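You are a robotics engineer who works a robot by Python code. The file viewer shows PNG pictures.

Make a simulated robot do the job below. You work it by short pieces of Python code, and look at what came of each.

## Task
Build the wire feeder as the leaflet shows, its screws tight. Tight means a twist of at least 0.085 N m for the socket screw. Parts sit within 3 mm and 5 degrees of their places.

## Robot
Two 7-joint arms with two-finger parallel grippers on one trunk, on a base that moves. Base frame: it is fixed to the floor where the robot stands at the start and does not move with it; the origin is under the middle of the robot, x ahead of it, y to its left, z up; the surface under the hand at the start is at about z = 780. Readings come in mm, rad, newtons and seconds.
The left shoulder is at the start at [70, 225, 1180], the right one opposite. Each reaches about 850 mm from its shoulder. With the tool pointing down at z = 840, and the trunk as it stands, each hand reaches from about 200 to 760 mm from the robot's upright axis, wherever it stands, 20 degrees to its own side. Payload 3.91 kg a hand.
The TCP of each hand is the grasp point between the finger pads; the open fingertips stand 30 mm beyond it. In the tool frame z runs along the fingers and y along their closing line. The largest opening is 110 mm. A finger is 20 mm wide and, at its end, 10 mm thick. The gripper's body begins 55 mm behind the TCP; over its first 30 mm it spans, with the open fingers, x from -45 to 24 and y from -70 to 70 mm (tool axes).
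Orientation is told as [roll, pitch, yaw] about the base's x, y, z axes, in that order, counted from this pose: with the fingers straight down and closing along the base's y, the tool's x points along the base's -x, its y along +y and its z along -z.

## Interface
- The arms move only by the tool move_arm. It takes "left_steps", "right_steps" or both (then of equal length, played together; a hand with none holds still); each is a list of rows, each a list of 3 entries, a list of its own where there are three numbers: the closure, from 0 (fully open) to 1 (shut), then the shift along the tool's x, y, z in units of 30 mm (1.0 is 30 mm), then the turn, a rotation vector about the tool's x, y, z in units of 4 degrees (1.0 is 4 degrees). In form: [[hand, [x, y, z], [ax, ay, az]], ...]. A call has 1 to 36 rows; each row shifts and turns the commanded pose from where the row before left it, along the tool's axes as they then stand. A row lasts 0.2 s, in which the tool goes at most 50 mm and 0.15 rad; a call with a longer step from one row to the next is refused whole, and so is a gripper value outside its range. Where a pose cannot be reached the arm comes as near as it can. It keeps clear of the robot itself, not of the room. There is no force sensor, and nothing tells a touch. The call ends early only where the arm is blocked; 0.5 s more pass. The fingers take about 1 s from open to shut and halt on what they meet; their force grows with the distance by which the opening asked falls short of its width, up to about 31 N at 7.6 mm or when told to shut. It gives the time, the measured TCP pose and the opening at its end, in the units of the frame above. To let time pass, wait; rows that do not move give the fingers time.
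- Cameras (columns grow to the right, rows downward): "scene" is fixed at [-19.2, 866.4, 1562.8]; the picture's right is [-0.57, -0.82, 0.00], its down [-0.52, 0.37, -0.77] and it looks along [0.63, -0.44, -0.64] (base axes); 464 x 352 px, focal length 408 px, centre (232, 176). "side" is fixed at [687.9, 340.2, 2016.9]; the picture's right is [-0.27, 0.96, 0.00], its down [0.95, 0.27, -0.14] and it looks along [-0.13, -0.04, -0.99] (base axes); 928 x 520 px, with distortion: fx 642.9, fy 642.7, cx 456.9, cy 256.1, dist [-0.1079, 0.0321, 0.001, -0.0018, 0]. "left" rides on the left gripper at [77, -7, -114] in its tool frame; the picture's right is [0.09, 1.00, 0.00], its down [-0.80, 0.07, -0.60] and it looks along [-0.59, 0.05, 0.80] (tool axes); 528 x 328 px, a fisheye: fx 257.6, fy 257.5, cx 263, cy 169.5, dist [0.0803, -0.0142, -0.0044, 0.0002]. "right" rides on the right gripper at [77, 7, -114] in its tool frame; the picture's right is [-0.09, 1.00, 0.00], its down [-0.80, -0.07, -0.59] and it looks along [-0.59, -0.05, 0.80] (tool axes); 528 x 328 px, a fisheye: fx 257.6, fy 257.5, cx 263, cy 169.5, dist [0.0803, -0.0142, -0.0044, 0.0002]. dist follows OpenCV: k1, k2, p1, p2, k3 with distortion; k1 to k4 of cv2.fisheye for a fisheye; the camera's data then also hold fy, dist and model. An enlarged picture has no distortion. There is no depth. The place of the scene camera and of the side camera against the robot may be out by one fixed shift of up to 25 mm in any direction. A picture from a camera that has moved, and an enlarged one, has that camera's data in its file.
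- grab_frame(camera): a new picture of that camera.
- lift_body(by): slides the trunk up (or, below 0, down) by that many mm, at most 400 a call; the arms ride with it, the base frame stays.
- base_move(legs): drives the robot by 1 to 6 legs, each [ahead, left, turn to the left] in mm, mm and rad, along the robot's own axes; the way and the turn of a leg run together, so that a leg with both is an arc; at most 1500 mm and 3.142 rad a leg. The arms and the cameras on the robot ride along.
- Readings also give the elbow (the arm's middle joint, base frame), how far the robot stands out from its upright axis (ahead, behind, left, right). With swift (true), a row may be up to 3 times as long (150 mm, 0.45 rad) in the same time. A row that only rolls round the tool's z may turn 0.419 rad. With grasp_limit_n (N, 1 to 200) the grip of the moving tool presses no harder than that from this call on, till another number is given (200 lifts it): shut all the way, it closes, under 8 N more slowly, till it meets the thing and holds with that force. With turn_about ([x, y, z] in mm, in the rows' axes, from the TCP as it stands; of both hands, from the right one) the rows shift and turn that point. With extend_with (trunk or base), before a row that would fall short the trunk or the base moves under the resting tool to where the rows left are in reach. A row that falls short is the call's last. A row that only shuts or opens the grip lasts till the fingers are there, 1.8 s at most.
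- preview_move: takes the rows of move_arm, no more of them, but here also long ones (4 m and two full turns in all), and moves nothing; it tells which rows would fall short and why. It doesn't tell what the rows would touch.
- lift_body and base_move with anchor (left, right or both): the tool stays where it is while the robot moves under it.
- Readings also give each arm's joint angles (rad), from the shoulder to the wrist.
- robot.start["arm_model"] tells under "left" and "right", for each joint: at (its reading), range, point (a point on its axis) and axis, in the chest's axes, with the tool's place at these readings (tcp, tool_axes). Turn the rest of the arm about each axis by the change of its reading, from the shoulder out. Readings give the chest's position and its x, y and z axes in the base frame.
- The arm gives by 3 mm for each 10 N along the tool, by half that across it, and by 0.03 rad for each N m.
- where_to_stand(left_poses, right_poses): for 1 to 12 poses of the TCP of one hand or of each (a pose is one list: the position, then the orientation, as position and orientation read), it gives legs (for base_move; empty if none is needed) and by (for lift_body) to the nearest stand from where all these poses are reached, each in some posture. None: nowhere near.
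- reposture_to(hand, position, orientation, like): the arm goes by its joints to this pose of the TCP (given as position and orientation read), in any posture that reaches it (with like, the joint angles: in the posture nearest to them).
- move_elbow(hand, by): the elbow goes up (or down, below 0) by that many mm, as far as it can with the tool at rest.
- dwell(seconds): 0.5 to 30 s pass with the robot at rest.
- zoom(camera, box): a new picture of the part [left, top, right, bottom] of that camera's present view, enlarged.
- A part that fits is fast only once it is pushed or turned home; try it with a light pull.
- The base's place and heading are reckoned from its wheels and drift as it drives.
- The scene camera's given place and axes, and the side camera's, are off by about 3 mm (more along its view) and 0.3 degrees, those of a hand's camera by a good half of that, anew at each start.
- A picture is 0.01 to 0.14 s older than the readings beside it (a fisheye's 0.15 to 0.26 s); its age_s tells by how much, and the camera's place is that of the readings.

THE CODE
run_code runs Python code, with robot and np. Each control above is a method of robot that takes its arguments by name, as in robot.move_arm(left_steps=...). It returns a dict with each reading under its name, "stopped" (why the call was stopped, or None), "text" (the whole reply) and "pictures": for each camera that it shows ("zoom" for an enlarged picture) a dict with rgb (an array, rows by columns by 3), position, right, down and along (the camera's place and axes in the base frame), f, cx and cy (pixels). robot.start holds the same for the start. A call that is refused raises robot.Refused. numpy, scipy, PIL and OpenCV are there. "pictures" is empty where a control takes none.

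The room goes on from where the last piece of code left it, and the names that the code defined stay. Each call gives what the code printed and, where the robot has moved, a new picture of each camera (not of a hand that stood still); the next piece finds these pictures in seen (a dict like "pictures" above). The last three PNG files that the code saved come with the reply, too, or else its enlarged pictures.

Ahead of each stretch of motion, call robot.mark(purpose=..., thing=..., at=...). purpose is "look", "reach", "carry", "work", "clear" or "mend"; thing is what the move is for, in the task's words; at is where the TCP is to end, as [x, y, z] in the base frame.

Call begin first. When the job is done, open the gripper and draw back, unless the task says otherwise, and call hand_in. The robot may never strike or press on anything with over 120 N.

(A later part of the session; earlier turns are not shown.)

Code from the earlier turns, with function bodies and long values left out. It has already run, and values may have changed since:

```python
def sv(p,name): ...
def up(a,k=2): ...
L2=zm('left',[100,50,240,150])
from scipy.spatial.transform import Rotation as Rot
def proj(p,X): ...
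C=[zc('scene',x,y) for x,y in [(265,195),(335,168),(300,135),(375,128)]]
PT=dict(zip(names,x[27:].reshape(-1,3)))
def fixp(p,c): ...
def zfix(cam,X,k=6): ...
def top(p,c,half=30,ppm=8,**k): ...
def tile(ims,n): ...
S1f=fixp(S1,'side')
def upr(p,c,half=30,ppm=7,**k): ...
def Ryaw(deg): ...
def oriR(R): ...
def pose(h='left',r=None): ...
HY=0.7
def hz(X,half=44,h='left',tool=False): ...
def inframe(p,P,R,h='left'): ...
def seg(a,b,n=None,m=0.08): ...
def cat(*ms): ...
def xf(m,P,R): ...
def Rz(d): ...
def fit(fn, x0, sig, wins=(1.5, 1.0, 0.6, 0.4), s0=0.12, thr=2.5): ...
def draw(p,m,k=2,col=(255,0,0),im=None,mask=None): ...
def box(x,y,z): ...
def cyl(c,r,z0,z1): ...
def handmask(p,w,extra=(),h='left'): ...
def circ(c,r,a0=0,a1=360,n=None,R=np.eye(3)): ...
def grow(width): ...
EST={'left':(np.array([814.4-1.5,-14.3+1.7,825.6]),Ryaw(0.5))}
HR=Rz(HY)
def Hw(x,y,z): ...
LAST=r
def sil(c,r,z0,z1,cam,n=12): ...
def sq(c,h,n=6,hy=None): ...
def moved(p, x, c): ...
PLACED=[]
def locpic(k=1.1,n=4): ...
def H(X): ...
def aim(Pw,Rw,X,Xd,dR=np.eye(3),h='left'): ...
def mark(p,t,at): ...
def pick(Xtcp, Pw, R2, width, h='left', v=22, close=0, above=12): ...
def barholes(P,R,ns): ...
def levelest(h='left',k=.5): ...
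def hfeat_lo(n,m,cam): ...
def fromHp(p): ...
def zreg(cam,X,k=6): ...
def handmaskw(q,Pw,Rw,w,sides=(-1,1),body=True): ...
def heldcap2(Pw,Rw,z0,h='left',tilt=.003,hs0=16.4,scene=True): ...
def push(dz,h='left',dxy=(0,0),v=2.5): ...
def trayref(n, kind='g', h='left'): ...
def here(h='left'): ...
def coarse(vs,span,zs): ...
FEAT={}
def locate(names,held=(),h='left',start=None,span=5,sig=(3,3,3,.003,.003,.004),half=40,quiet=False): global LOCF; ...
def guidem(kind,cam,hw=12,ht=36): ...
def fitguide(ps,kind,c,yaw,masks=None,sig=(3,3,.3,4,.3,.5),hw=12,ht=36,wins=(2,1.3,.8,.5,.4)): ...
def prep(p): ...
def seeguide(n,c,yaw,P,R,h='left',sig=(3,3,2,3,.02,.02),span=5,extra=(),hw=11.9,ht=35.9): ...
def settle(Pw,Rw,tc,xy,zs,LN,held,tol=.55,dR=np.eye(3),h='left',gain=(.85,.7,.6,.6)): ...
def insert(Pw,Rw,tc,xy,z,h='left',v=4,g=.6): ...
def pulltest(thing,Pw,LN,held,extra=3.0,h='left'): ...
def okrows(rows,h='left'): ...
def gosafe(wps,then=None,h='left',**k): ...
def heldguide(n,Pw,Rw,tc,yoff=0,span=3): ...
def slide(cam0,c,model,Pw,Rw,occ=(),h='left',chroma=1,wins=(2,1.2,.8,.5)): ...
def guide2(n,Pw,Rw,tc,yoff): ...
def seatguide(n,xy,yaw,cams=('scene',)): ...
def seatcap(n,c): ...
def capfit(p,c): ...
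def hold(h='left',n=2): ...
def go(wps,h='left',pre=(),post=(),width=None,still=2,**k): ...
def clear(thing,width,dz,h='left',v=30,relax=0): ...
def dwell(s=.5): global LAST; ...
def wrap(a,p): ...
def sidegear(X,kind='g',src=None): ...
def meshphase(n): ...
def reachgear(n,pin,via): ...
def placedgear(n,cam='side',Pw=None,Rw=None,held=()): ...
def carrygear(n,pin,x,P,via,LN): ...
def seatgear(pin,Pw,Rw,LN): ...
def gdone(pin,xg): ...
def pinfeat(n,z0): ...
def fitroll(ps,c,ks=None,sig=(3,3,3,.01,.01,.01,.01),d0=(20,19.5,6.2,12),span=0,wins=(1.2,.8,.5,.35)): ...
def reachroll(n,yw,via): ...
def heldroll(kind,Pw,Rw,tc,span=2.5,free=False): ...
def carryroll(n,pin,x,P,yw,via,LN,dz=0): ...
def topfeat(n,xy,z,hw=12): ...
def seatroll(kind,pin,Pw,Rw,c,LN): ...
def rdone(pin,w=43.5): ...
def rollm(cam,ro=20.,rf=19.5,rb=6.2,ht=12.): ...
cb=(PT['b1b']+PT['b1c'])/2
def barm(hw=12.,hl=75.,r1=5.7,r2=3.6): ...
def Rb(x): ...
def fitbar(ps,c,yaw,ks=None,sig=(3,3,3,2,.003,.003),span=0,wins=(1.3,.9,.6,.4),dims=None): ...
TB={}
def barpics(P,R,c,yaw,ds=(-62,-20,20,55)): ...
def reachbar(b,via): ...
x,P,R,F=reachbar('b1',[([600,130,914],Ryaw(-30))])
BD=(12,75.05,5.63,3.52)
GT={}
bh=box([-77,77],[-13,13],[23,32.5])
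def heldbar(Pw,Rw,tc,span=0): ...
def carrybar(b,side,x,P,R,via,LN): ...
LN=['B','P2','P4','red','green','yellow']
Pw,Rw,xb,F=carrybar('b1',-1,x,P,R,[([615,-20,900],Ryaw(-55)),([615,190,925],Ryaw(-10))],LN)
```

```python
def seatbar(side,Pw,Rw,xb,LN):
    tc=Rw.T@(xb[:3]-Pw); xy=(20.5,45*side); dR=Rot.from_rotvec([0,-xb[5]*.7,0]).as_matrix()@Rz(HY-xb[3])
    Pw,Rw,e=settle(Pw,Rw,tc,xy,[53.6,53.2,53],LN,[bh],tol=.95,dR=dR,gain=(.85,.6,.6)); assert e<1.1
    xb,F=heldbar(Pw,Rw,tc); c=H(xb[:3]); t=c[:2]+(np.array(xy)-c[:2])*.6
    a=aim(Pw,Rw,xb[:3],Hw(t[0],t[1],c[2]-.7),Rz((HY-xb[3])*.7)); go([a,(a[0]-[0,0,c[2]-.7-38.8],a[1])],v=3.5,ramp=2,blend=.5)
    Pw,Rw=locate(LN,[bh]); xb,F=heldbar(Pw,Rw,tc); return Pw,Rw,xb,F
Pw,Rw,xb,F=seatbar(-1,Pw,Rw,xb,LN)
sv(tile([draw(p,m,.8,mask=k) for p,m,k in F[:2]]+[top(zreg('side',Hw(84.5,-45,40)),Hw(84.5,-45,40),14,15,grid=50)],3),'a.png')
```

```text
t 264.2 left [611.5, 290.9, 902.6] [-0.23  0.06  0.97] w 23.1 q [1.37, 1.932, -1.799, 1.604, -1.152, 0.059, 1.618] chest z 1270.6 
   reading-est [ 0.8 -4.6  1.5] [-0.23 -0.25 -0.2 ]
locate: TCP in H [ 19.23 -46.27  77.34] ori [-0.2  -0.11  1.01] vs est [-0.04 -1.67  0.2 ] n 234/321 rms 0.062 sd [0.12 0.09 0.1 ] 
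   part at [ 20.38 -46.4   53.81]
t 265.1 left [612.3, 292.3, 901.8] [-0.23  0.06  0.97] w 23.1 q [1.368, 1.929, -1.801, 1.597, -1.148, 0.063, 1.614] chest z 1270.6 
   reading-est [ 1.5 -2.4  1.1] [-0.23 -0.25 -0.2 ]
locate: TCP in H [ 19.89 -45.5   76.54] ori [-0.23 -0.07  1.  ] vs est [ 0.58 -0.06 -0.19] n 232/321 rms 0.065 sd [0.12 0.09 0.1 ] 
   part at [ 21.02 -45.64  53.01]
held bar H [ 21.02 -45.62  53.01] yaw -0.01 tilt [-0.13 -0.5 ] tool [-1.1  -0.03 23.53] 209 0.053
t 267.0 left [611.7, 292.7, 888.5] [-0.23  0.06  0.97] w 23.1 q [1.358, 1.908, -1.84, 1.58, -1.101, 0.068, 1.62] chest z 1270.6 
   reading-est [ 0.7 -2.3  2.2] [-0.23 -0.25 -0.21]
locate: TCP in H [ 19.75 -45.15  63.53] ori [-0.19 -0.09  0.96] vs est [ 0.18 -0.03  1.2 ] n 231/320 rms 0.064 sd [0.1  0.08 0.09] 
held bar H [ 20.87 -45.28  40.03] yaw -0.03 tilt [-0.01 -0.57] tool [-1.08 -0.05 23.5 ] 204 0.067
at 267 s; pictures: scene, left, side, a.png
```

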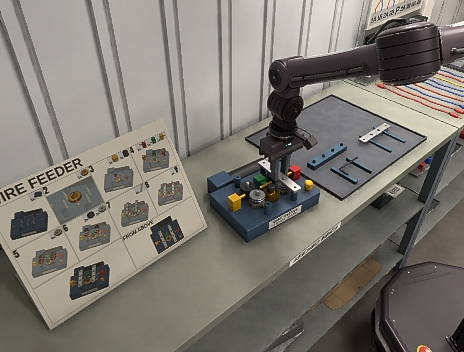

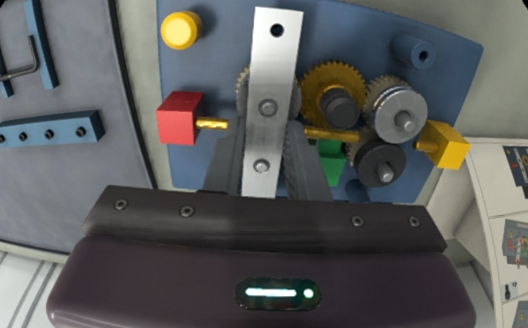

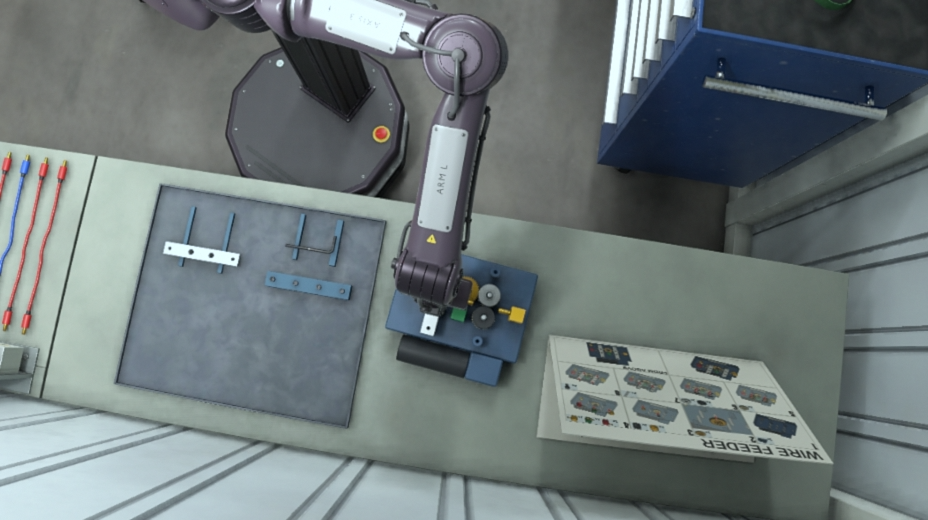

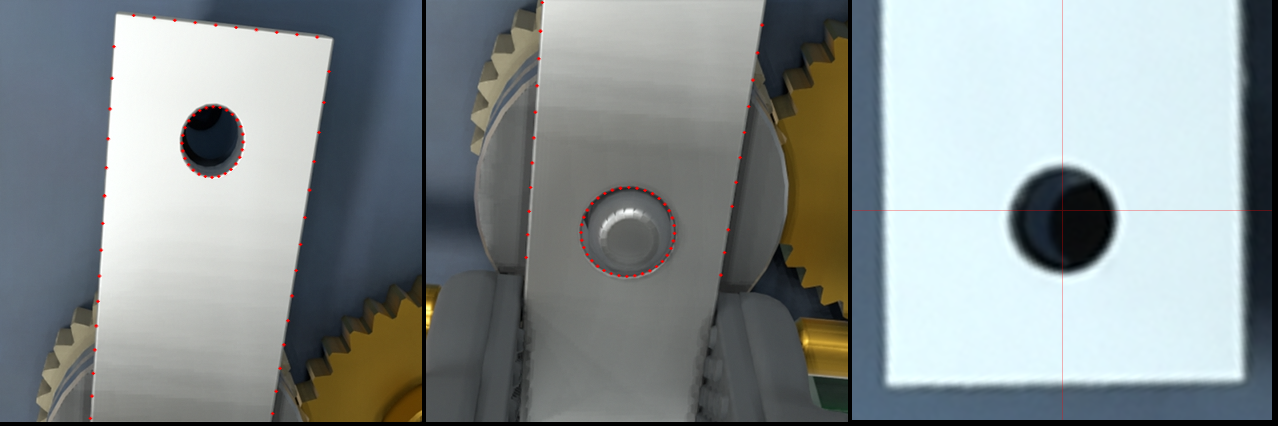

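```python
clear('bar',32,30,v=20); levelest(k=.3)
PLACED.append((box([-55,96],[-57.5,-32.5],[32,40]),['bar1']))
x,P,R,F=reachbar('b2',[([630,130,914],Ryaw(-30))])
def placedbar(side):
    c=Hw(20.5,45*side,40); ps=[zreg('side',c),zreg('scene',c)]
    x,info,F=fitbar(ps,c,HY,sig=(1,1,1,1,.003,.005),wins=(1,.7,.5)); print('placed bar',H(x[:3]).round(2),round(x[3]-HY,2),np.degrees(x[4:]).round(2),info['n'],info['rms']); return x
xb1=placedbar(-1)
def barfeat(name,xb):
    c=H(xb[:3]); Rm=Rz(xb[3]-HY)
    for e,s in(('n',-1),('f',1)):
        FEAT[name+e]=(c+Rm@[s*64,0,3],lambda cam,s=s:xf(cat(circ([s*64,0,0],3.52,n=28),seg([s*75.05,-12,0],[s*75.05,12,0],14),seg([s*45,-12,0],[s*75,-12,0],14),seg([s*45,12,0],[s*75,12,0],14)),c,Rm))
barfeat('R',xb1); PLACED[-1]=(PLACED[-1][0],['Rn','Rf'])
LN=['Rn','Rf','red','green','yellow']
Pw,Rw,xb,F=carrybar('b2',1,x,P,R,[([650,0,905],Ryaw(-55)),([625,230,930],Ryaw(-10))],LN)
i0=locpic(.6,6)
Pw,Rw,xb,F=seatbar(1,Pw,Rw,xb,LN)
sv(tile([i0,tile([draw(p,m,.8,mask=k) for p,m,k in F[:2]]+[top(zreg('side',Hw(84.5,45,40)),Hw(84.5,45,40),14,15,grid=50)],3)],1),'a.png')
```

```text
t 268.9 left [612.1, 294.0, 918.2] [-0.23  0.17  0.97] w 32.0 q [1.358, 1.948, -1.74, 1.613, -1.199, 0.066, 1.611] chest z 1270.6 
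   reading-est [ 1.1 -1.   1.9] [-0.23 -0.14 -0.21]
t 273.5 left [662.3, -173.4, 854.5] [ -0.29   0.34 -83.94] w 39.9 q [1.333, 0.831, -1.759, 1.778, -1.246, -0.23, 1.382] chest z 1267.3 
   reading-est [ 2.9 -4.   0.4] [ 0.31  0.32 -0.17]
bar [ 660.363 -171.024  801.51   -83.741] off [ 0.96 -1.67  2.41] 307 0.059 [0.022 0.053 0.144 0.033]
placed bar [ 21.12 -45.1   40.02] 0.1 [0.13 0.06] 474 0.085
t 275.8 left [660.4, -169.2, 824.3] [ -0.17   0.   -83.37] w 23.2 q [1.299, 0.817, -1.808, 1.737, -1.166, -0.255, 1.358] chest z 1266.9 
   reading-est [ 3.  -2.2 -0.2] [-0.02  0.17  0.21]
held bar H [  63.16 -510.5   -23.83] yaw -84.2 tilt [-0.22  0.4 ] tool [-0.57 -0.11 24.13] 208 0.054
t 280.5 left [609.2, 385.4, 906.8] [0.06 0.   0.63] w 23.2 q [1.251, 1.866, -1.758, 1.258, -1.121, 0.232, 1.37] chest z 1269.4 
   reading-est [-1.1  0.2  2.7] [ 0.06  0.   -0.07]
locate: TCP in H [19.07 47.15 81.86] ori [-0.01  0.07  0.45] vs est [-0.89  2.03  1.73] n 151/230 rms 0.057 sd [0.11 0.09 0.1 ] 
held bar H [19.83 47.1  57.19] yaw -0.35 tilt [-0.04 -0.36] tool [-0.79 -0.05 24.67] 212 0.048
t 282.3 left [610.4, 382.7, 902.8] [0.06 0.   1.09] w 23.2 q [1.251, 1.859, -1.768, 1.258, -1.11, 0.234, 1.388] chest z 1269.4 
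   reading-est [ 0.3 -2.8  0.5] [ 0.06 -0.25  0.04]
locate: TCP in H [20.11 45.43 78.74] ori [-0.02  0.08  0.98] vs est [0.36 0.07 0.46] n 150/229 rms 0.057 sd [0.11 0.09 0.1 ] 
   part at [20.86 45.38 54.07]
held bar H [20.87 45.38 54.05] yaw 0.19 tilt [-0.05 -0.36] tool [-0.79 -0.04 24.69] 213 0.047
t 284.2 left [610.0, 382.1, 889.5] [-0.06 -0.06  0.97] w 23.2 q [1.244, 1.838, -1.815, 1.243, -1.054, 0.255, 1.403] chest z 1269.4 
   reading-est [-0.2 -3.2  2. ] [-0.06 -0.31  0.05]
locate: TCP in H [19.27 44.65 64.58] ori [-0.07  0.04  0.87] vs est [-0.61 -0.56  1.09] n 151/217 rms 0.06 sd [0.09 0.07 0.11] 
held bar H [20.06 44.61 39.93] yaw 0.08 tilt [-0.1  -0.35] tool [-0.81 -0.02 24.64] 200 0.064
at 284 s; pictures: scene, left, side, a.png
```

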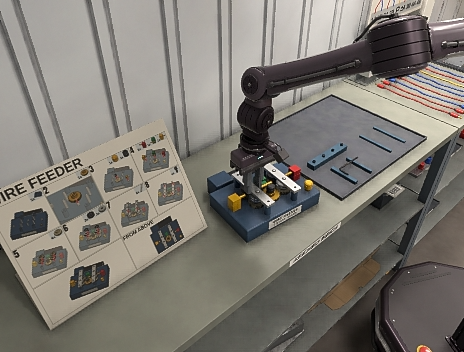

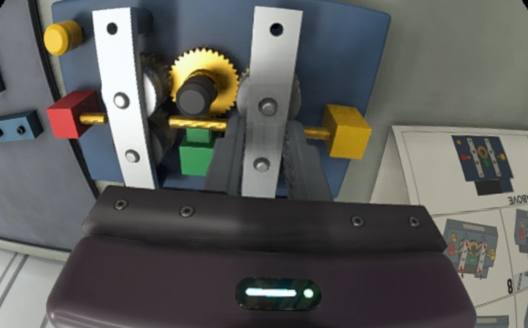

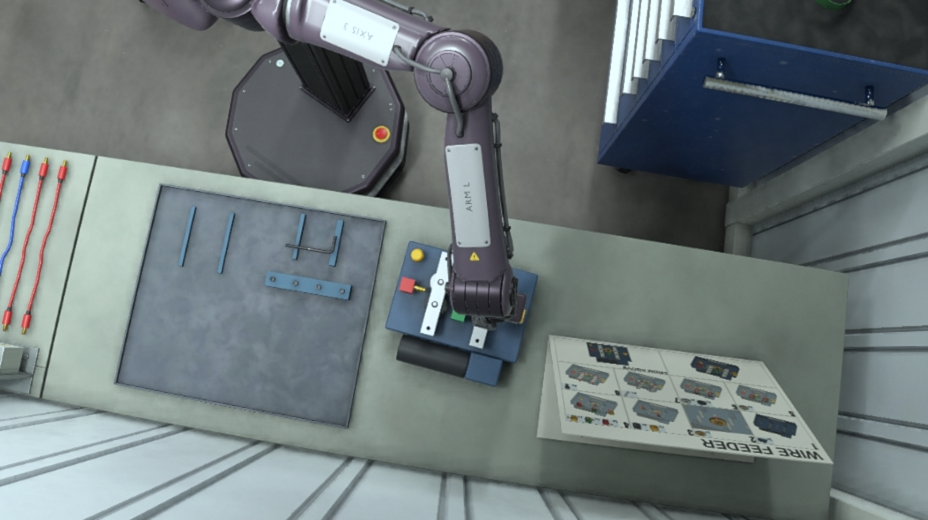

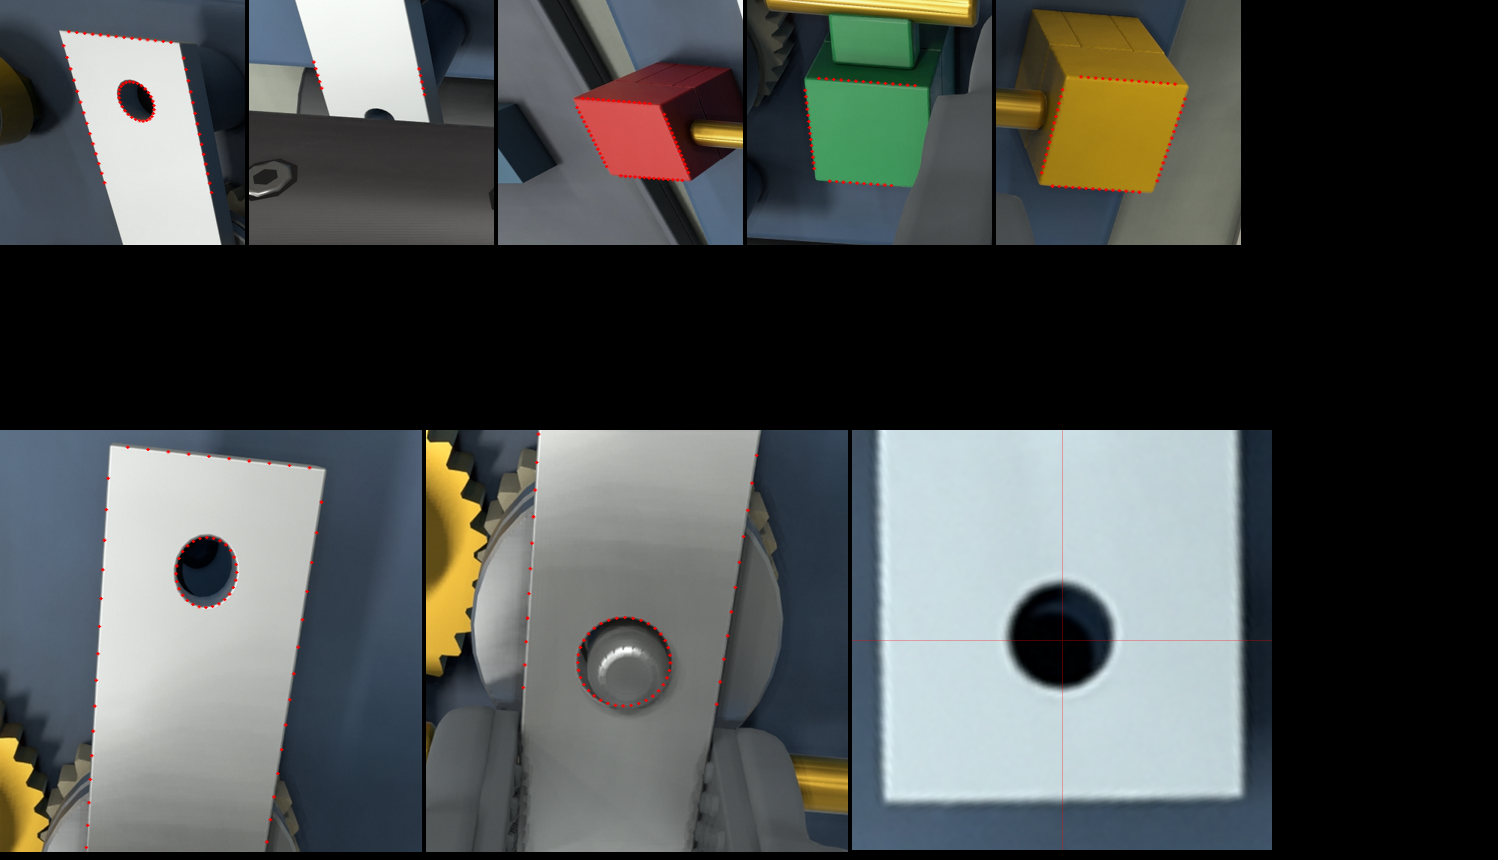

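```python
clear('bar',32,30,v=20); levelest(k=.3)
S={n:PT[n].copy() for n in('s1','s2','s3','s4')}
X=S['s1']; yw=6.2; mark('reach','socket screw',X+[0,0,25])
gosafe([([630,230,915],Ryaw(3)),(X+[0,0,75],Ryaw(yw)),(X+[0,0,40],Ryaw(yw))],width=22,blend=18,ramp=3,still=0); dwell(.6)
xb1=placedbar(-1); xb2=placedbar(1); barfeat('R',xb1); barfeat('L',xb2); PLACED.append((box([-55,96],[32.5,57.5],[32,40]),['Ln','Lf']))
P,R=pose(); p=hz(X,22); p2=hz(X+[0,-15,-6],60)
print(p['f'])
sv(tile([p['rgb'],p2['rgb'],upr(zfix('scene',S['s3']),S['s3'],(16,16),16,grid=2)],3),'a.png')
```

```text
t 286.1 left [611.3, 383.0, 918.1] [0.29 0.34 0.92] w 31.8 q [1.237, 1.876, -1.705, 1.272, -1.164, 0.22, 1.375] chest z 1268.8 
   reading-est [ 1.1 -2.3  0.6] [ 0.28  0.09 -0.  ]
t 289.2 left [651.1, 116.6, 846.6] [-0.06  0.    6.25] w 26.1 q [1.203, 1.606, -1.751, 1.826, -1.031, -0.12, 2.213] chest z 1266.4 
   reading-est [-2.2 -0.8  0. ] [-0.06 -0.01  0.05]
placed bar [ 21.13 -45.1   40.03] 0.09 [0.13 0.07] 476 0.085
placed bar [20.09 44.68 40.22] 0.16 [0.09 0.08] 461 0.095
1969.7
at 290 s; pictures: scene, left, side, a.png
```

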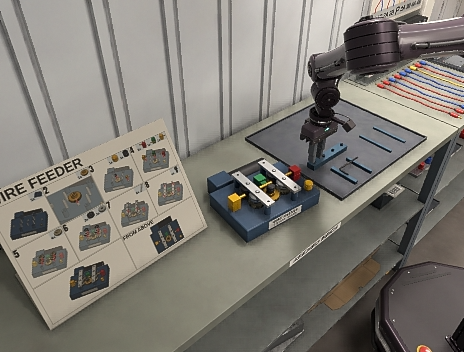

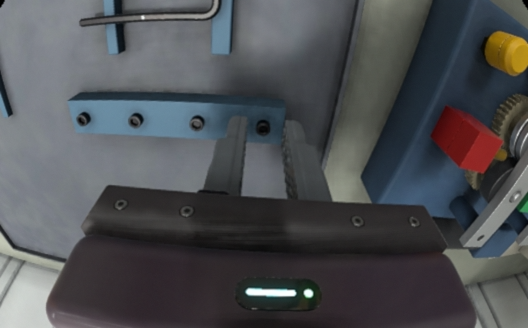

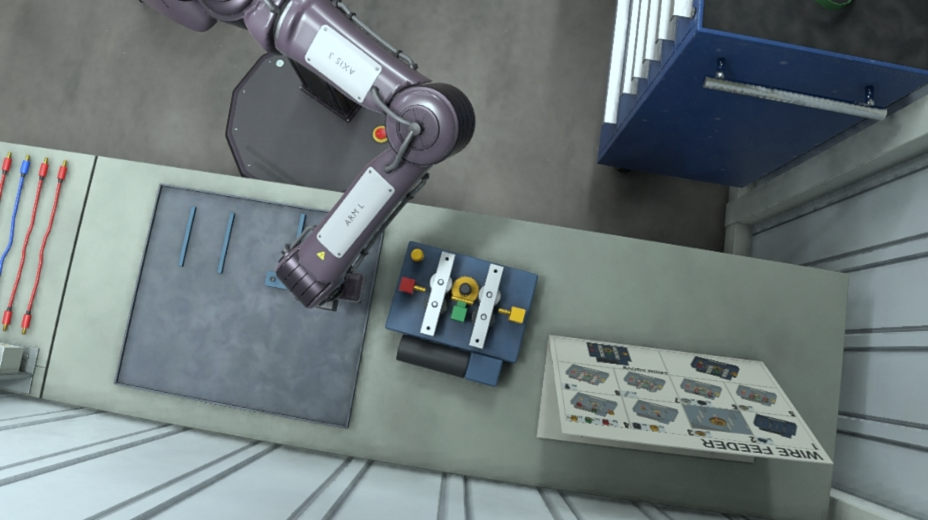

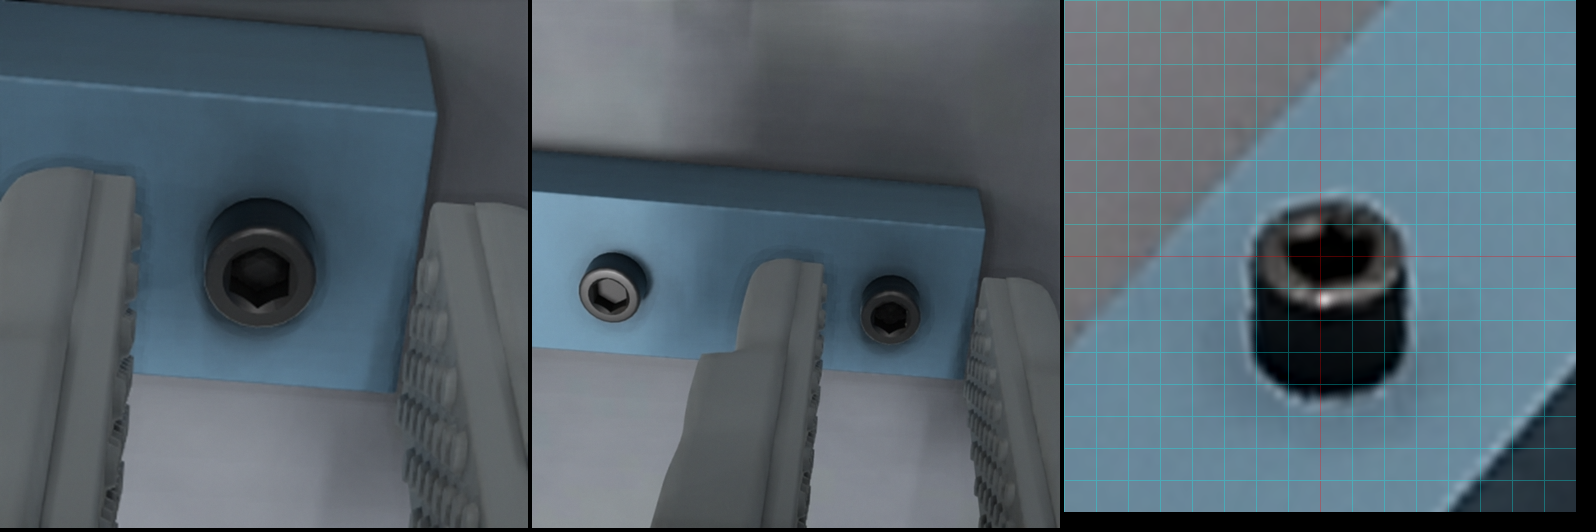

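```python
print(LAST['left_width'])
def headm(cam,r=5.,hh=6.):
    a=np.degrees(np.arctan2(cam[1],cam[0]))
    return cat(circ([0,0,0],r,a-75,a+75,n=20),circ([0,0,hh-.5],r,a+100,a+260,n=22),sil(np.zeros(3),r,.5,hh-1,cam,4))
def blockm(hx,hy): return cat(seg([-hx,-hy,0],[-hx,hy,0],70,.01),seg([hx,-hy,0],[hx,hy,0],70,.01),seg([-hx,hy,0],[hx,hy,0],14),seg([-hx,-hy,0],[hx,-hy,0],14))
cB=(S['s1']+S['s4'])/2-[0,0,6.3]
ps=[fixp(C[1],'scene'),S1f,fixp(L2,'left')]
for p in ps: p.pop('_g2',None)
def fn(x):
    out=[]
    for p in ps[:2]:
        m=blockm(x[4],x[5]); 
        m=cat(m,*[xf(headm(Rz(x[3]).T@(p['position']-x[:3])-[0,y,0]),np.array([0,y,0]),np.eye(3)) for y in(-67.5,-22.5,22.5,67.5)])
        out.append((p,xf(m,x[:3],Rz(x[3])),None))
    return out
xB,info=fit(fn,[*cB,6.2,13.5,82.5],[1,1,1,1,2,3],wins=(2,1.2,.8,.5)); print(xB,info['n'],info['rms'])
SY=dict(s1=67.5,s2=22.5,s3=-22.5,s4=-67.5)
def seeholder(n,left):
    P,R=pose(); w=LAST['left_width']; c=xB[:3]; Rm=Rz(xB[3]); vs=[]
    for y in(-67.5,-22.5,22.5,67.5):
        p=hz(c+Rm@[0,y,0],38); q=inframe(p,P,R); m=blockm(xB[4],xB[5]); o=np.abs(m[0][:,1]-y)<24; m=(m[0][o],m[1][o])
        if y in [SY[k] for k in left]: m=cat(m,xf(headm(Rm.T@(q['position']-c)-[0,y,0]),np.array([0,y,0]),np.eye(3)))
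        vs.append((q,xf(m,c,Rm),handmask(p,w)))
    d0=coarse(vs,5,np.arange(-4,4.1,1.)); f=lambda x:[(moved(p,x,P),m,k) for p,m,k in vs]
    x,info=fit(f,[*d0,0,0,0],(3,3,3,.003,.003,.004),wins=(1.2,.8,.5,.35)); Pw=P+x[:3]; Rw=Rot.from_rotvec(x[3:]).as_matrix()@R
    c1=c+Rm@[0,SY[n],0]; p=hz(c1+[0,0,3],26); q=inframe(p,Pw,Rw); k=handmask(p,w)
    f1=lambda y:[(q,xf(headm(q['position']-c1,y[2],y[3]),c1+[y[0],y[1],0],np.eye(3)),k)]
    y,i1=fit(f1,[0,0,5,6],[1,1,.2,.4],wins=(.8,.5,.3),thr=1.5); c1=c1+[y[0],y[1],0]
    print('holder: TCP over block',round(Pw[2]-c[2],2),'ori',np.degrees(oriR(Rw)).round(2),info['n'],info['rms'],info['sd'][:3].round(2),'| screw in tool',(Rw.T@(c1-Pw)).round(2),y.round(2),i1['n'],i1['rms'])
    return Pw,Rw,c1,f(x)+f1(y)
Pw,Rw,c1,F=seeholder('s1',['s1','s2','s3','s4'])
sv(tile([draw(p,m,.66,mask=k) for p,m,k in F],5),'a.png')
```

```text
21.8
[660.37   50.048 801.475   6.259  13.756  81.654] 683 0.156
holder: TCP over block 43.47 ori [-0.16  0.24  6.04] 271 0.078 [0.17 0.11 0.32] | screw in tool [-2.31 -0.83 43.47] [ 0.18 -0.16  4.84  5.92] 46 0.039
at 290 s; pictures: a.png
```

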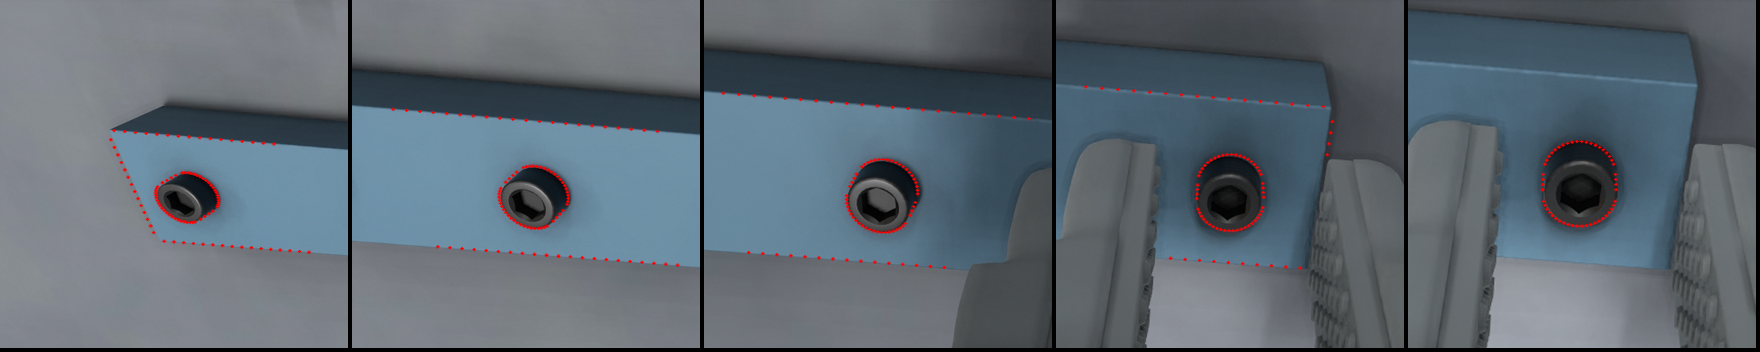

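```python
_hz=hz
def seeholder(n,left,start=None):
    P,R=start or pose(); w=LAST['left_width']; c=xB[:3]; Rm=Rz(xB[3]); vs=[]
    for y in(-67.5,-22.5,22.5,67.5):
        p=hz(c+Rm@[0,y,0],38); p['chroma']=1; q=inframe(p,P,R); m=blockm(xB[4],xB[5]); o=np.abs(m[0][:,1]-y)<24; m=(m[0][o],m[1][o])
        if y in [SY[k] for k in left if k!=n]: m=cat(m,xf(headm(Rm.T@(q['position']-c)-[0,y,0]),np.array([0,y,0]),np.eye(3)))
        vs.append((q,xf(m,c,Rm),handmask(p,w)))
    d0=coarse(vs,5,np.arange(-4,4.1,1.)); f=lambda x:[(moved(p,x,P),m,k) for p,m,k in vs]
    x,info=fit(f,[*d0,0,0,0],(3,3,3,.003,.003,.004),wins=(1.2,.8,.5,.35)); Pw=P+x[:3]; Rw=Rot.from_rotvec(x[3:]).as_matrix()@R
    c1=c+Rm@[0,SY[n],0]; p=hz(c1+[0,0,3],26); p['chroma']=1; q=inframe(p,Pw,Rw); k=handmask(p,w)
    f1=lambda y:[(q,xf(headm(q['position']-c1,y[2],y[3]),c1+[y[0],y[1],0],np.eye(3)),k)]
    y,i1=fit(f1,[0,0,5,6],[1,1,.1,.2],wins=(.9,.6,.4,.3),thr=1.5); c1=c1+[y[0],y[1],0]
    print('holder: TCP over block',round(Pw[2]-c[2],2),'ori',np.degrees(oriR(Rw)).round(2),info['n'],info['rms'],info['sd'][:3].round(2),'| screw in tool',(Rw.T@(c1-Pw)).round(2),y.round(2),i1['n'],i1['rms'])
    return Pw,Rw,c1,f(x)+f1(y)
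left=['s1','s2','s3','s4']
Pw,Rw,c1,F=seeholder('s1',left)
levelest(k=.6); dR=Ryaw(6.2)@EST['left'][1].T
go([aim(Pw,Rw,Pw,c1+[0,0,30.6],dR)],v=6)
Pw,Rw,c1,F=seeholder('s1',left); t=Rw.T@(c1-Pw)
sv(draw(F[-1][0],F[-1][1],1,mask=F[-1][2]),'a.png')
```

```text
holder: TCP over block 43.85 ori [-0.08  0.15  6.14] 201 0.072 [0.29 0.12 0.47] | screw in tool [-2.57 -0.83 43.84] [-0.01 -0.22  4.93  5.96] 45 0.027
t 291.2 left [658.8, 113.7, 833.3] [-0.06  0.06  6.25] w 21.8 q [1.182, 1.567, -1.761, 1.782, -0.998, -0.115, 2.21] chest z 1266.4 
   reading-est [ 5.8 -3.2  1.2] [-0.06  0.05  0.05]
holder: TCP over block 31.29 ori [-0.04  0.11  6.13] 204 0.068 [0.27 0.1  0.44] | screw in tool [ 2.1  0.4 31.3] [ 0.02 -0.14  4.95  5.96] 45 0.02
at 291 s; pictures: scene, left, side, a.png
```

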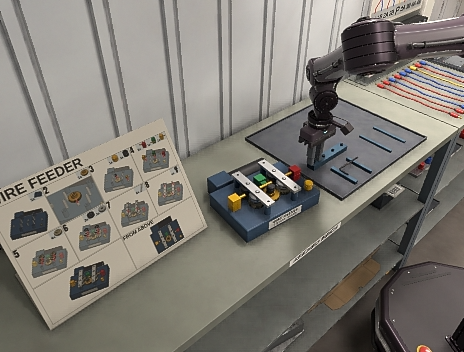

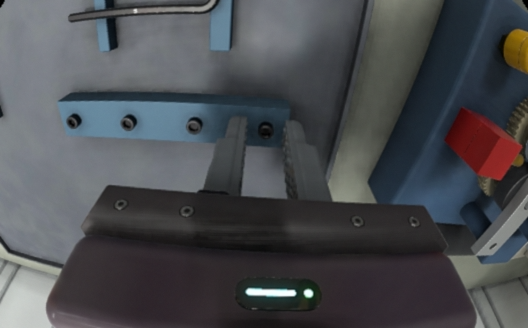

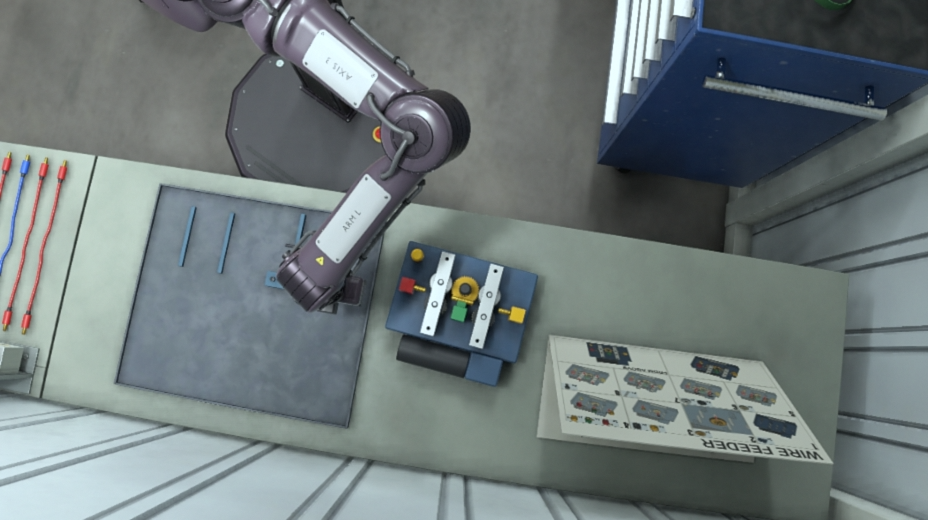

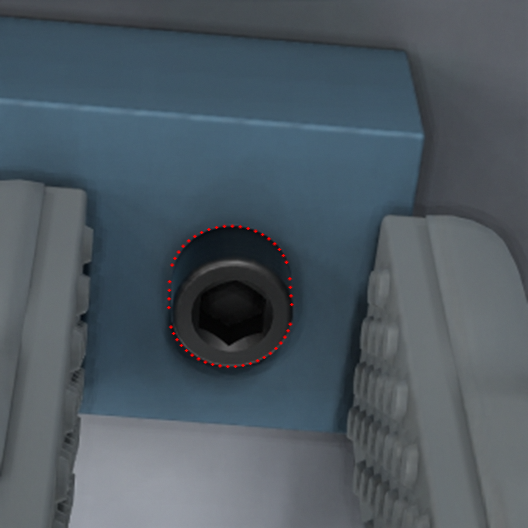

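```python
d=(c1-Pw)*[.65,.65,0]+[0,0,-.5]; EST['left']=(Pw.copy(),EST['left'][1])
go([(Pw+d,EST['left'][1])],v=4,post=grow(0)); dwell(.5)
Pw,Rw,c1,F=seeholder('s1',left); ts=Rw.T@(c1-Pw); print(LAST['left_width'])
sv(draw(F[-1][0],F[-1][1],1,mask=F[-1][2]),'a.png')
```

```text
t 292.5 left [654.7, 114.2, 833.0] [-0.06  0.06  6.25] w 8.3 q [1.178, 1.569, -1.763, 1.789, -0.995, -0.119, 2.213] chest z 1266.4 
   reading-est [ 0.9 -2.8  0.7] [-0.06  0.05  0.05]
holder: TCP over block 30.4 ori [-0.07  0.12  6.09] 206 0.073 [0.28 0.1  0.44] | screw in tool [ 0.2   0.06 30.4 ] [-0.08 -1.04  4.98  5.97] 23 0.023
8.3
at 293 s; pictures: scene, left, side, a.png
```

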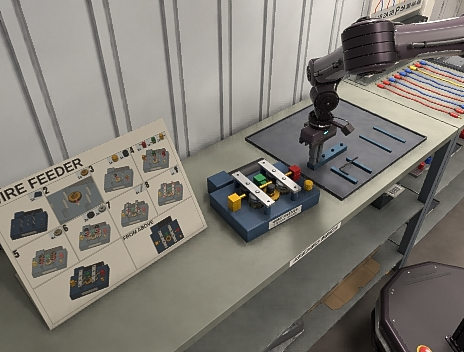

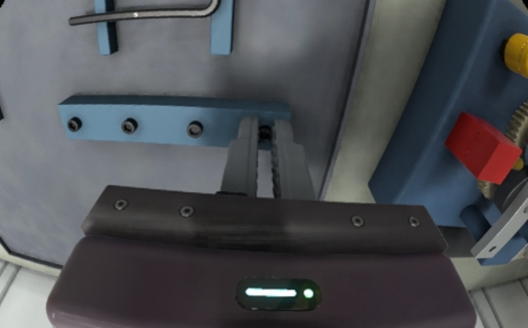

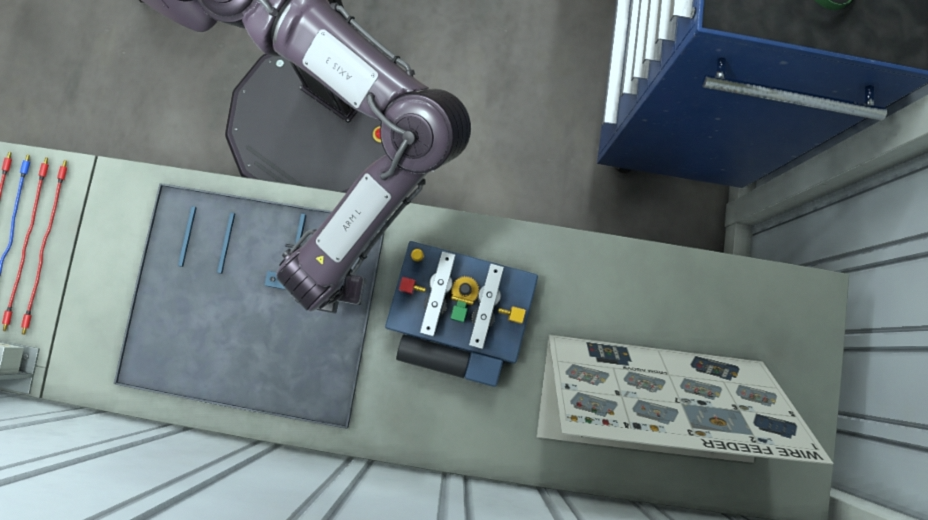

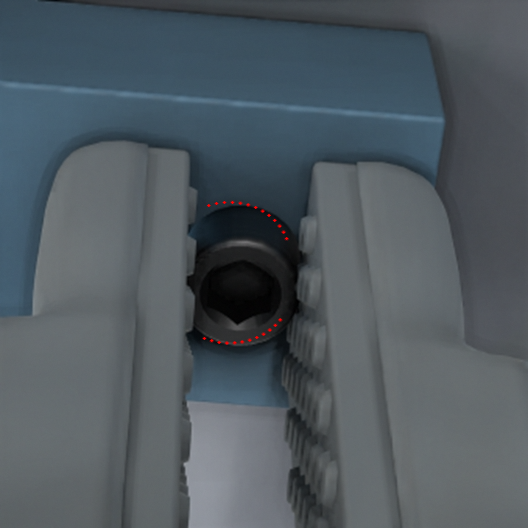

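```python
SP={'A':(-43.5,-45),'B':(-43.5,45),'C':(84.5,-45),'D':(84.5,45)}
EST['left']=(Pw.copy(),EST['left'][1]); P,R=EST['left']; left.remove('s1')
yw=-37; T=Hw(*SP['A'],93); mark('carry','socket screw',T-[0,0,15])
gosafe([(P+[0,0,45],R),([610,190,925],Ryaw(-15)),(T+[0,0,15],Ryaw(yw)),(T,Ryaw(yw))],blend=12,ramp=3,still=0); dwell(.7)
sh=cyl([0,0],5.5,24,48)
LN=['Rn','Ln','red','green','yellow']
Pw,Rw=locate(LN,[sh])
p=hz([0,0,36],30,tool=True); qs=zreg('scene',Pw-[0,0,40])
sv(tile([locpic(.6,5),tile([p['rgb'],upr(qs,Pw-[0,0,40],(18,18),14,grid=2)],2)],1),'a.png')
```

```text
t 295.6 left [547.1, 294.5, 918.5] [  0.06  -0.17 -37.07] w 8.3 q [1.182, 2.138, -1.717, 1.81, -1.054, 0.091, 0.955] chest z 1269.2 
   reading-est [-0.9  0.1  1.5] [-0.06 -0.17 -0.07]
locate: TCP in H [-44.3  -43.11  93.02] ori [ -0.05  -0.04 -37.23] vs est [-0.83  1.88  0.02] n 173/204 rms 0.054 sd [0.1  0.08 0.21]
at 296 s; pictures: scene, left, side, a.png
```

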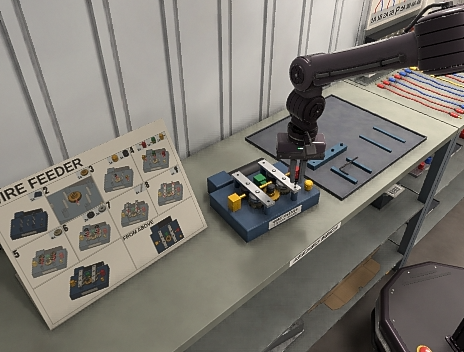

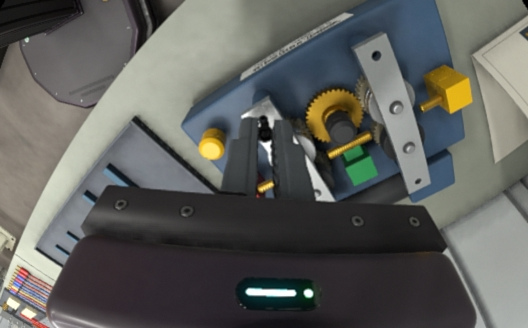

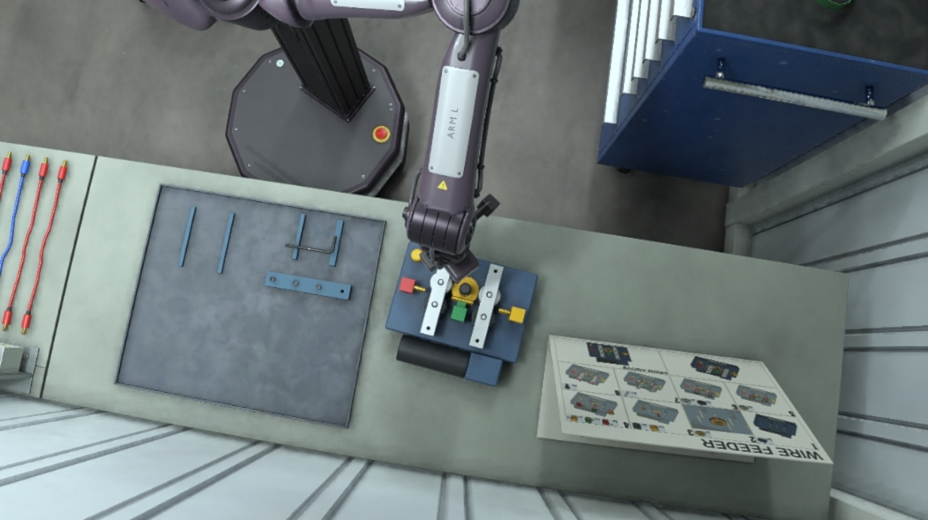

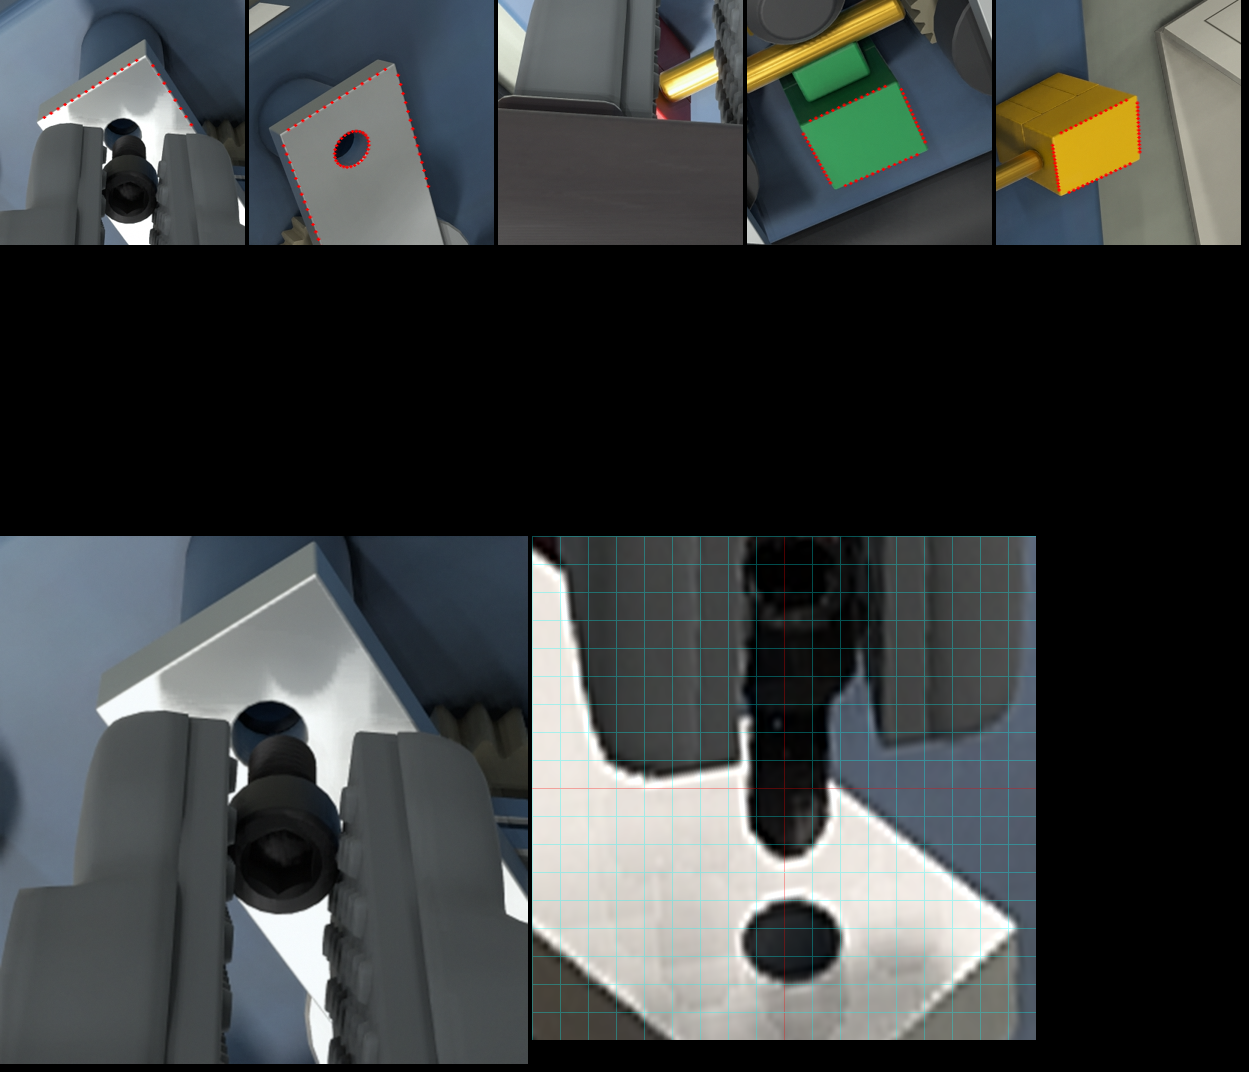

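```python
def screwm(cam,L=12.,head=True,rs=2.95):
    a=np.degrees(np.arctan2(cam[1],cam[0]))
    ms=[circ([0,0,-L+.7],rs,a-70,a+70,n=20),sil(np.zeros(3),rs,-L+1,-L+5,cam,8)]
    if head: ms+=[circ([0,0,0],4.97,a-65,a-38,n=5),circ([0,0,0],4.97,a+38,a+65,n=5),circ([0,0,5.5],4.97,a+125,a+235,n=20)]
    return cat(*ms)
def heldscrew(Pw,Rw,ts,scene=False,L=12.,sL=.01):
    w=LAST['left_width']; c=Pw+Rw@ts; p=hz([0,0,34],26,tool=True); q=inframe(p,Pw,Rw); k=handmask(p,w+.8); vs=[(q,k,True)]
    if scene:
        qs=zreg('scene',c); vs.append((qs,handmaskw(qs,Pw,Rw,w,sides=[s for s in(-1,1) if (Rw@[0,s,0])@(qs['position']-Pw)>0]),False))
    def fn(x):
        Rm=Rot.from_rotvec(Rw@[x[3],x[4],0]).as_matrix(); cc=c+Rw@x[:3]
        return [(v,xf(screwm(v['position']-c,x[5],hd),cc,Rm),kk) for v,kk,hd in vs]
    x,info=fit(fn,[0,0,0,0,0,L],[.7,.3,.3,.015,.05,sL],wins=(.9,.6,.4,.3),thr=1.5)
    Rm=Rot.from_rotvec(Rw@[x[3],x[4],0]).as_matrix(); cc=c+Rw@x[:3]; tip=cc+Rm@[0,0,-x[5]]
    print('held screw: head in tool',(Rw.T@(cc-Pw)).round(2),'tip in tool',(Rw.T@(tip-Pw)).round(2),'lean',np.degrees(x[3:5]).round(1),'L',x[5].round(2),'tip H',H(tip).round(2),info['n'],info['rms'],info['sd'].round(2))
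    return cc,tip,fn(x)
cc,tip,F=heldscrew(Pw,Rw,np.array([.1,0,30.4]),True,sL=1)
u,v=proj(F[1][0],tip)*6
sv(tile([draw(F[0][0],F[0][1],1,mask=F[0][2]),draw(F[1][0],F[1][1],6,mask=F[1][2])[int(v)-300:int(v)+200,int(u)-200:int(u)+200]],2),'a.png')
```

```text
held screw: head in tool [ 0.31  0.03 30.45] tip in tool [ 0.25  0.11 42.77] lean [-0.3 -0.3] L 12.32 tip H [-44.43 -42.92  50.24] 82 0.077 [0.15 0.09 0.28 0.01 0.02 0.37]
at 296 s; pictures: a.png
```

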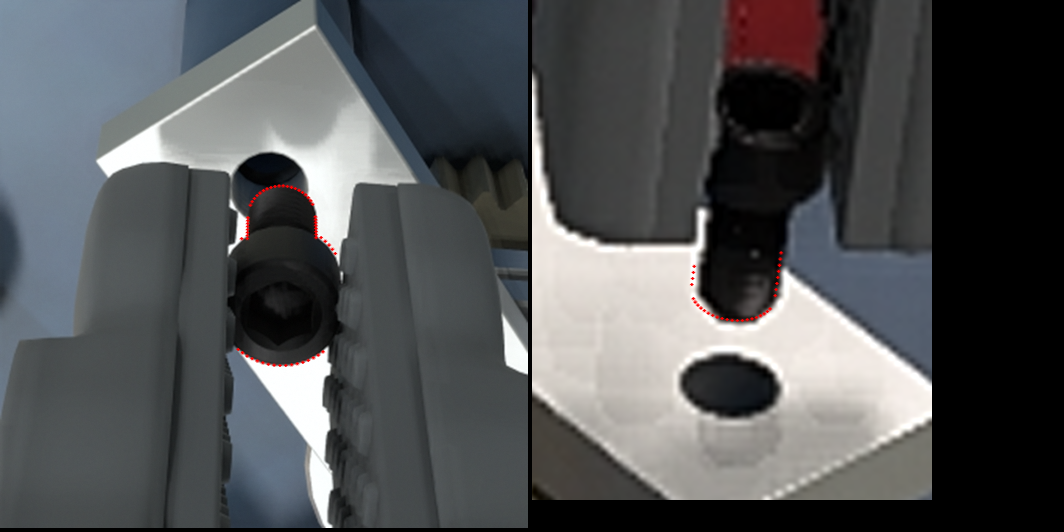

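```python
tt=Rw.T@(tip-Pw)+[0,-.1,0]
def holexy(n):
    xb=xb1 if n in'AC' else xb2; return H(xb[:3]+Rz(xb[3])@[-64 if n in'AB' else 64,0,0])[:2]
tgt=.65*holexy('A')+.35*np.array(SP['A'])
Pw,Rw,e=settle(Pw,Rw,tt,tgt,[42.3,41.8,41.6,41.5],LN,[sh],tol=.55,gain=(.75,.6,.6,.6))
if e<.65:
    c=H(Pw+Rw@tt); t=c[:2]+(np.array(SP['A'])-c[:2])*.5
    go([aim(Pw,Rw,Pw+Rw@tt,Hw(t[0],t[1],30.0))],v=2.5,ramp=1)
    Pw,Rw=locate(LN,[sh]); print('tip if unslipped',H(Pw+Rw@tt))
p=hz([0,0,34],30,tool=True); qs=zreg('scene',Hw(*SP['A'],44))
sv(tile([p['rgb'],upr(qs,Hw(*SP['A'],44),(18,18),14,grid=2)],2),'a.png')
```

```text
t 297.7 left [552.1, 291.3, 909.8] [  0.    -0.23 -37.07] w 8.3 q [1.182, 2.117, -1.738, 1.801, -1.033, 0.084, 0.965] chest z 1269.2 
   reading-est [ 3.9 -3.4  0.7] [-0.14 -0.18 -0.07]
locate: TCP in H [-41.67 -45.89  84.95] ori [ -0.09  -0.07 -37.23] vs est [ 1.6  -1.16 -0.13] n 163/205 rms 0.053 sd [0.09 0.07 0.18] 
   part at [-41.86 -45.81  42.17]
t 298.6 left [550.2, 292.4, 909.0] [  0.    -0.17 -37.07] w 8.3 q [1.182, 2.115, -1.742, 1.799, -1.03, 0.084, 0.965] chest z 1269.2 
   reading-est [ 1.2 -1.5  0.4] [-0.1  -0.14 -0.07]
locate: TCP in H [-41.7  -45.58  84.03] ori [ -0.1   -0.01 -37.21] vs est [ 0.71 -0.09 -0.54] n 171/205 rms 0.054 sd [0.12 0.07 0.17] 
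   part at [-41.93 -45.48  41.26]
t 299.5 left [550.1, 290.8, 910.6] [  0.    -0.17 -37.07] w 8.3 q [1.182, 2.117, -1.738, 1.801, -1.031, 0.084, 0.963] chest z 1269.2 
   reading-est [ 1.  -3.2  2.2] [-0.1  -0.14 -0.07]
locate: TCP in H [-41.87 -45.38  85.13] ori [ -0.12  -0.01 -37.24] vs est [ 0.53 -0.01  0.75] n 160/204 rms 0.054 sd [0.1  0.08 0.18] 
   part at [-42.1  -45.3   42.35]
t 300.4 left [548.7, 291.1, 909.8] [  0.    -0.23 -37.07] w 8.3 q [1.182, 2.121, -1.74, 1.805, -1.031, 0.084, 0.965] chest z 1269.2 
   reading-est [-0.3 -3.   1.5] [-0.14 -0.18 -0.07]
locate: TCP in H [-42.69 -45.93  85.08] ori [ -0.09  -0.08 -37.25] vs est [-0.22 -0.65  0.8 ] n 170/204 rms 0.054 sd [0.11 0.07 0.18] 
   part at [-42.87 -45.86  42.3 ]
at 300 s; pictures: scene, left, side, a.png
```

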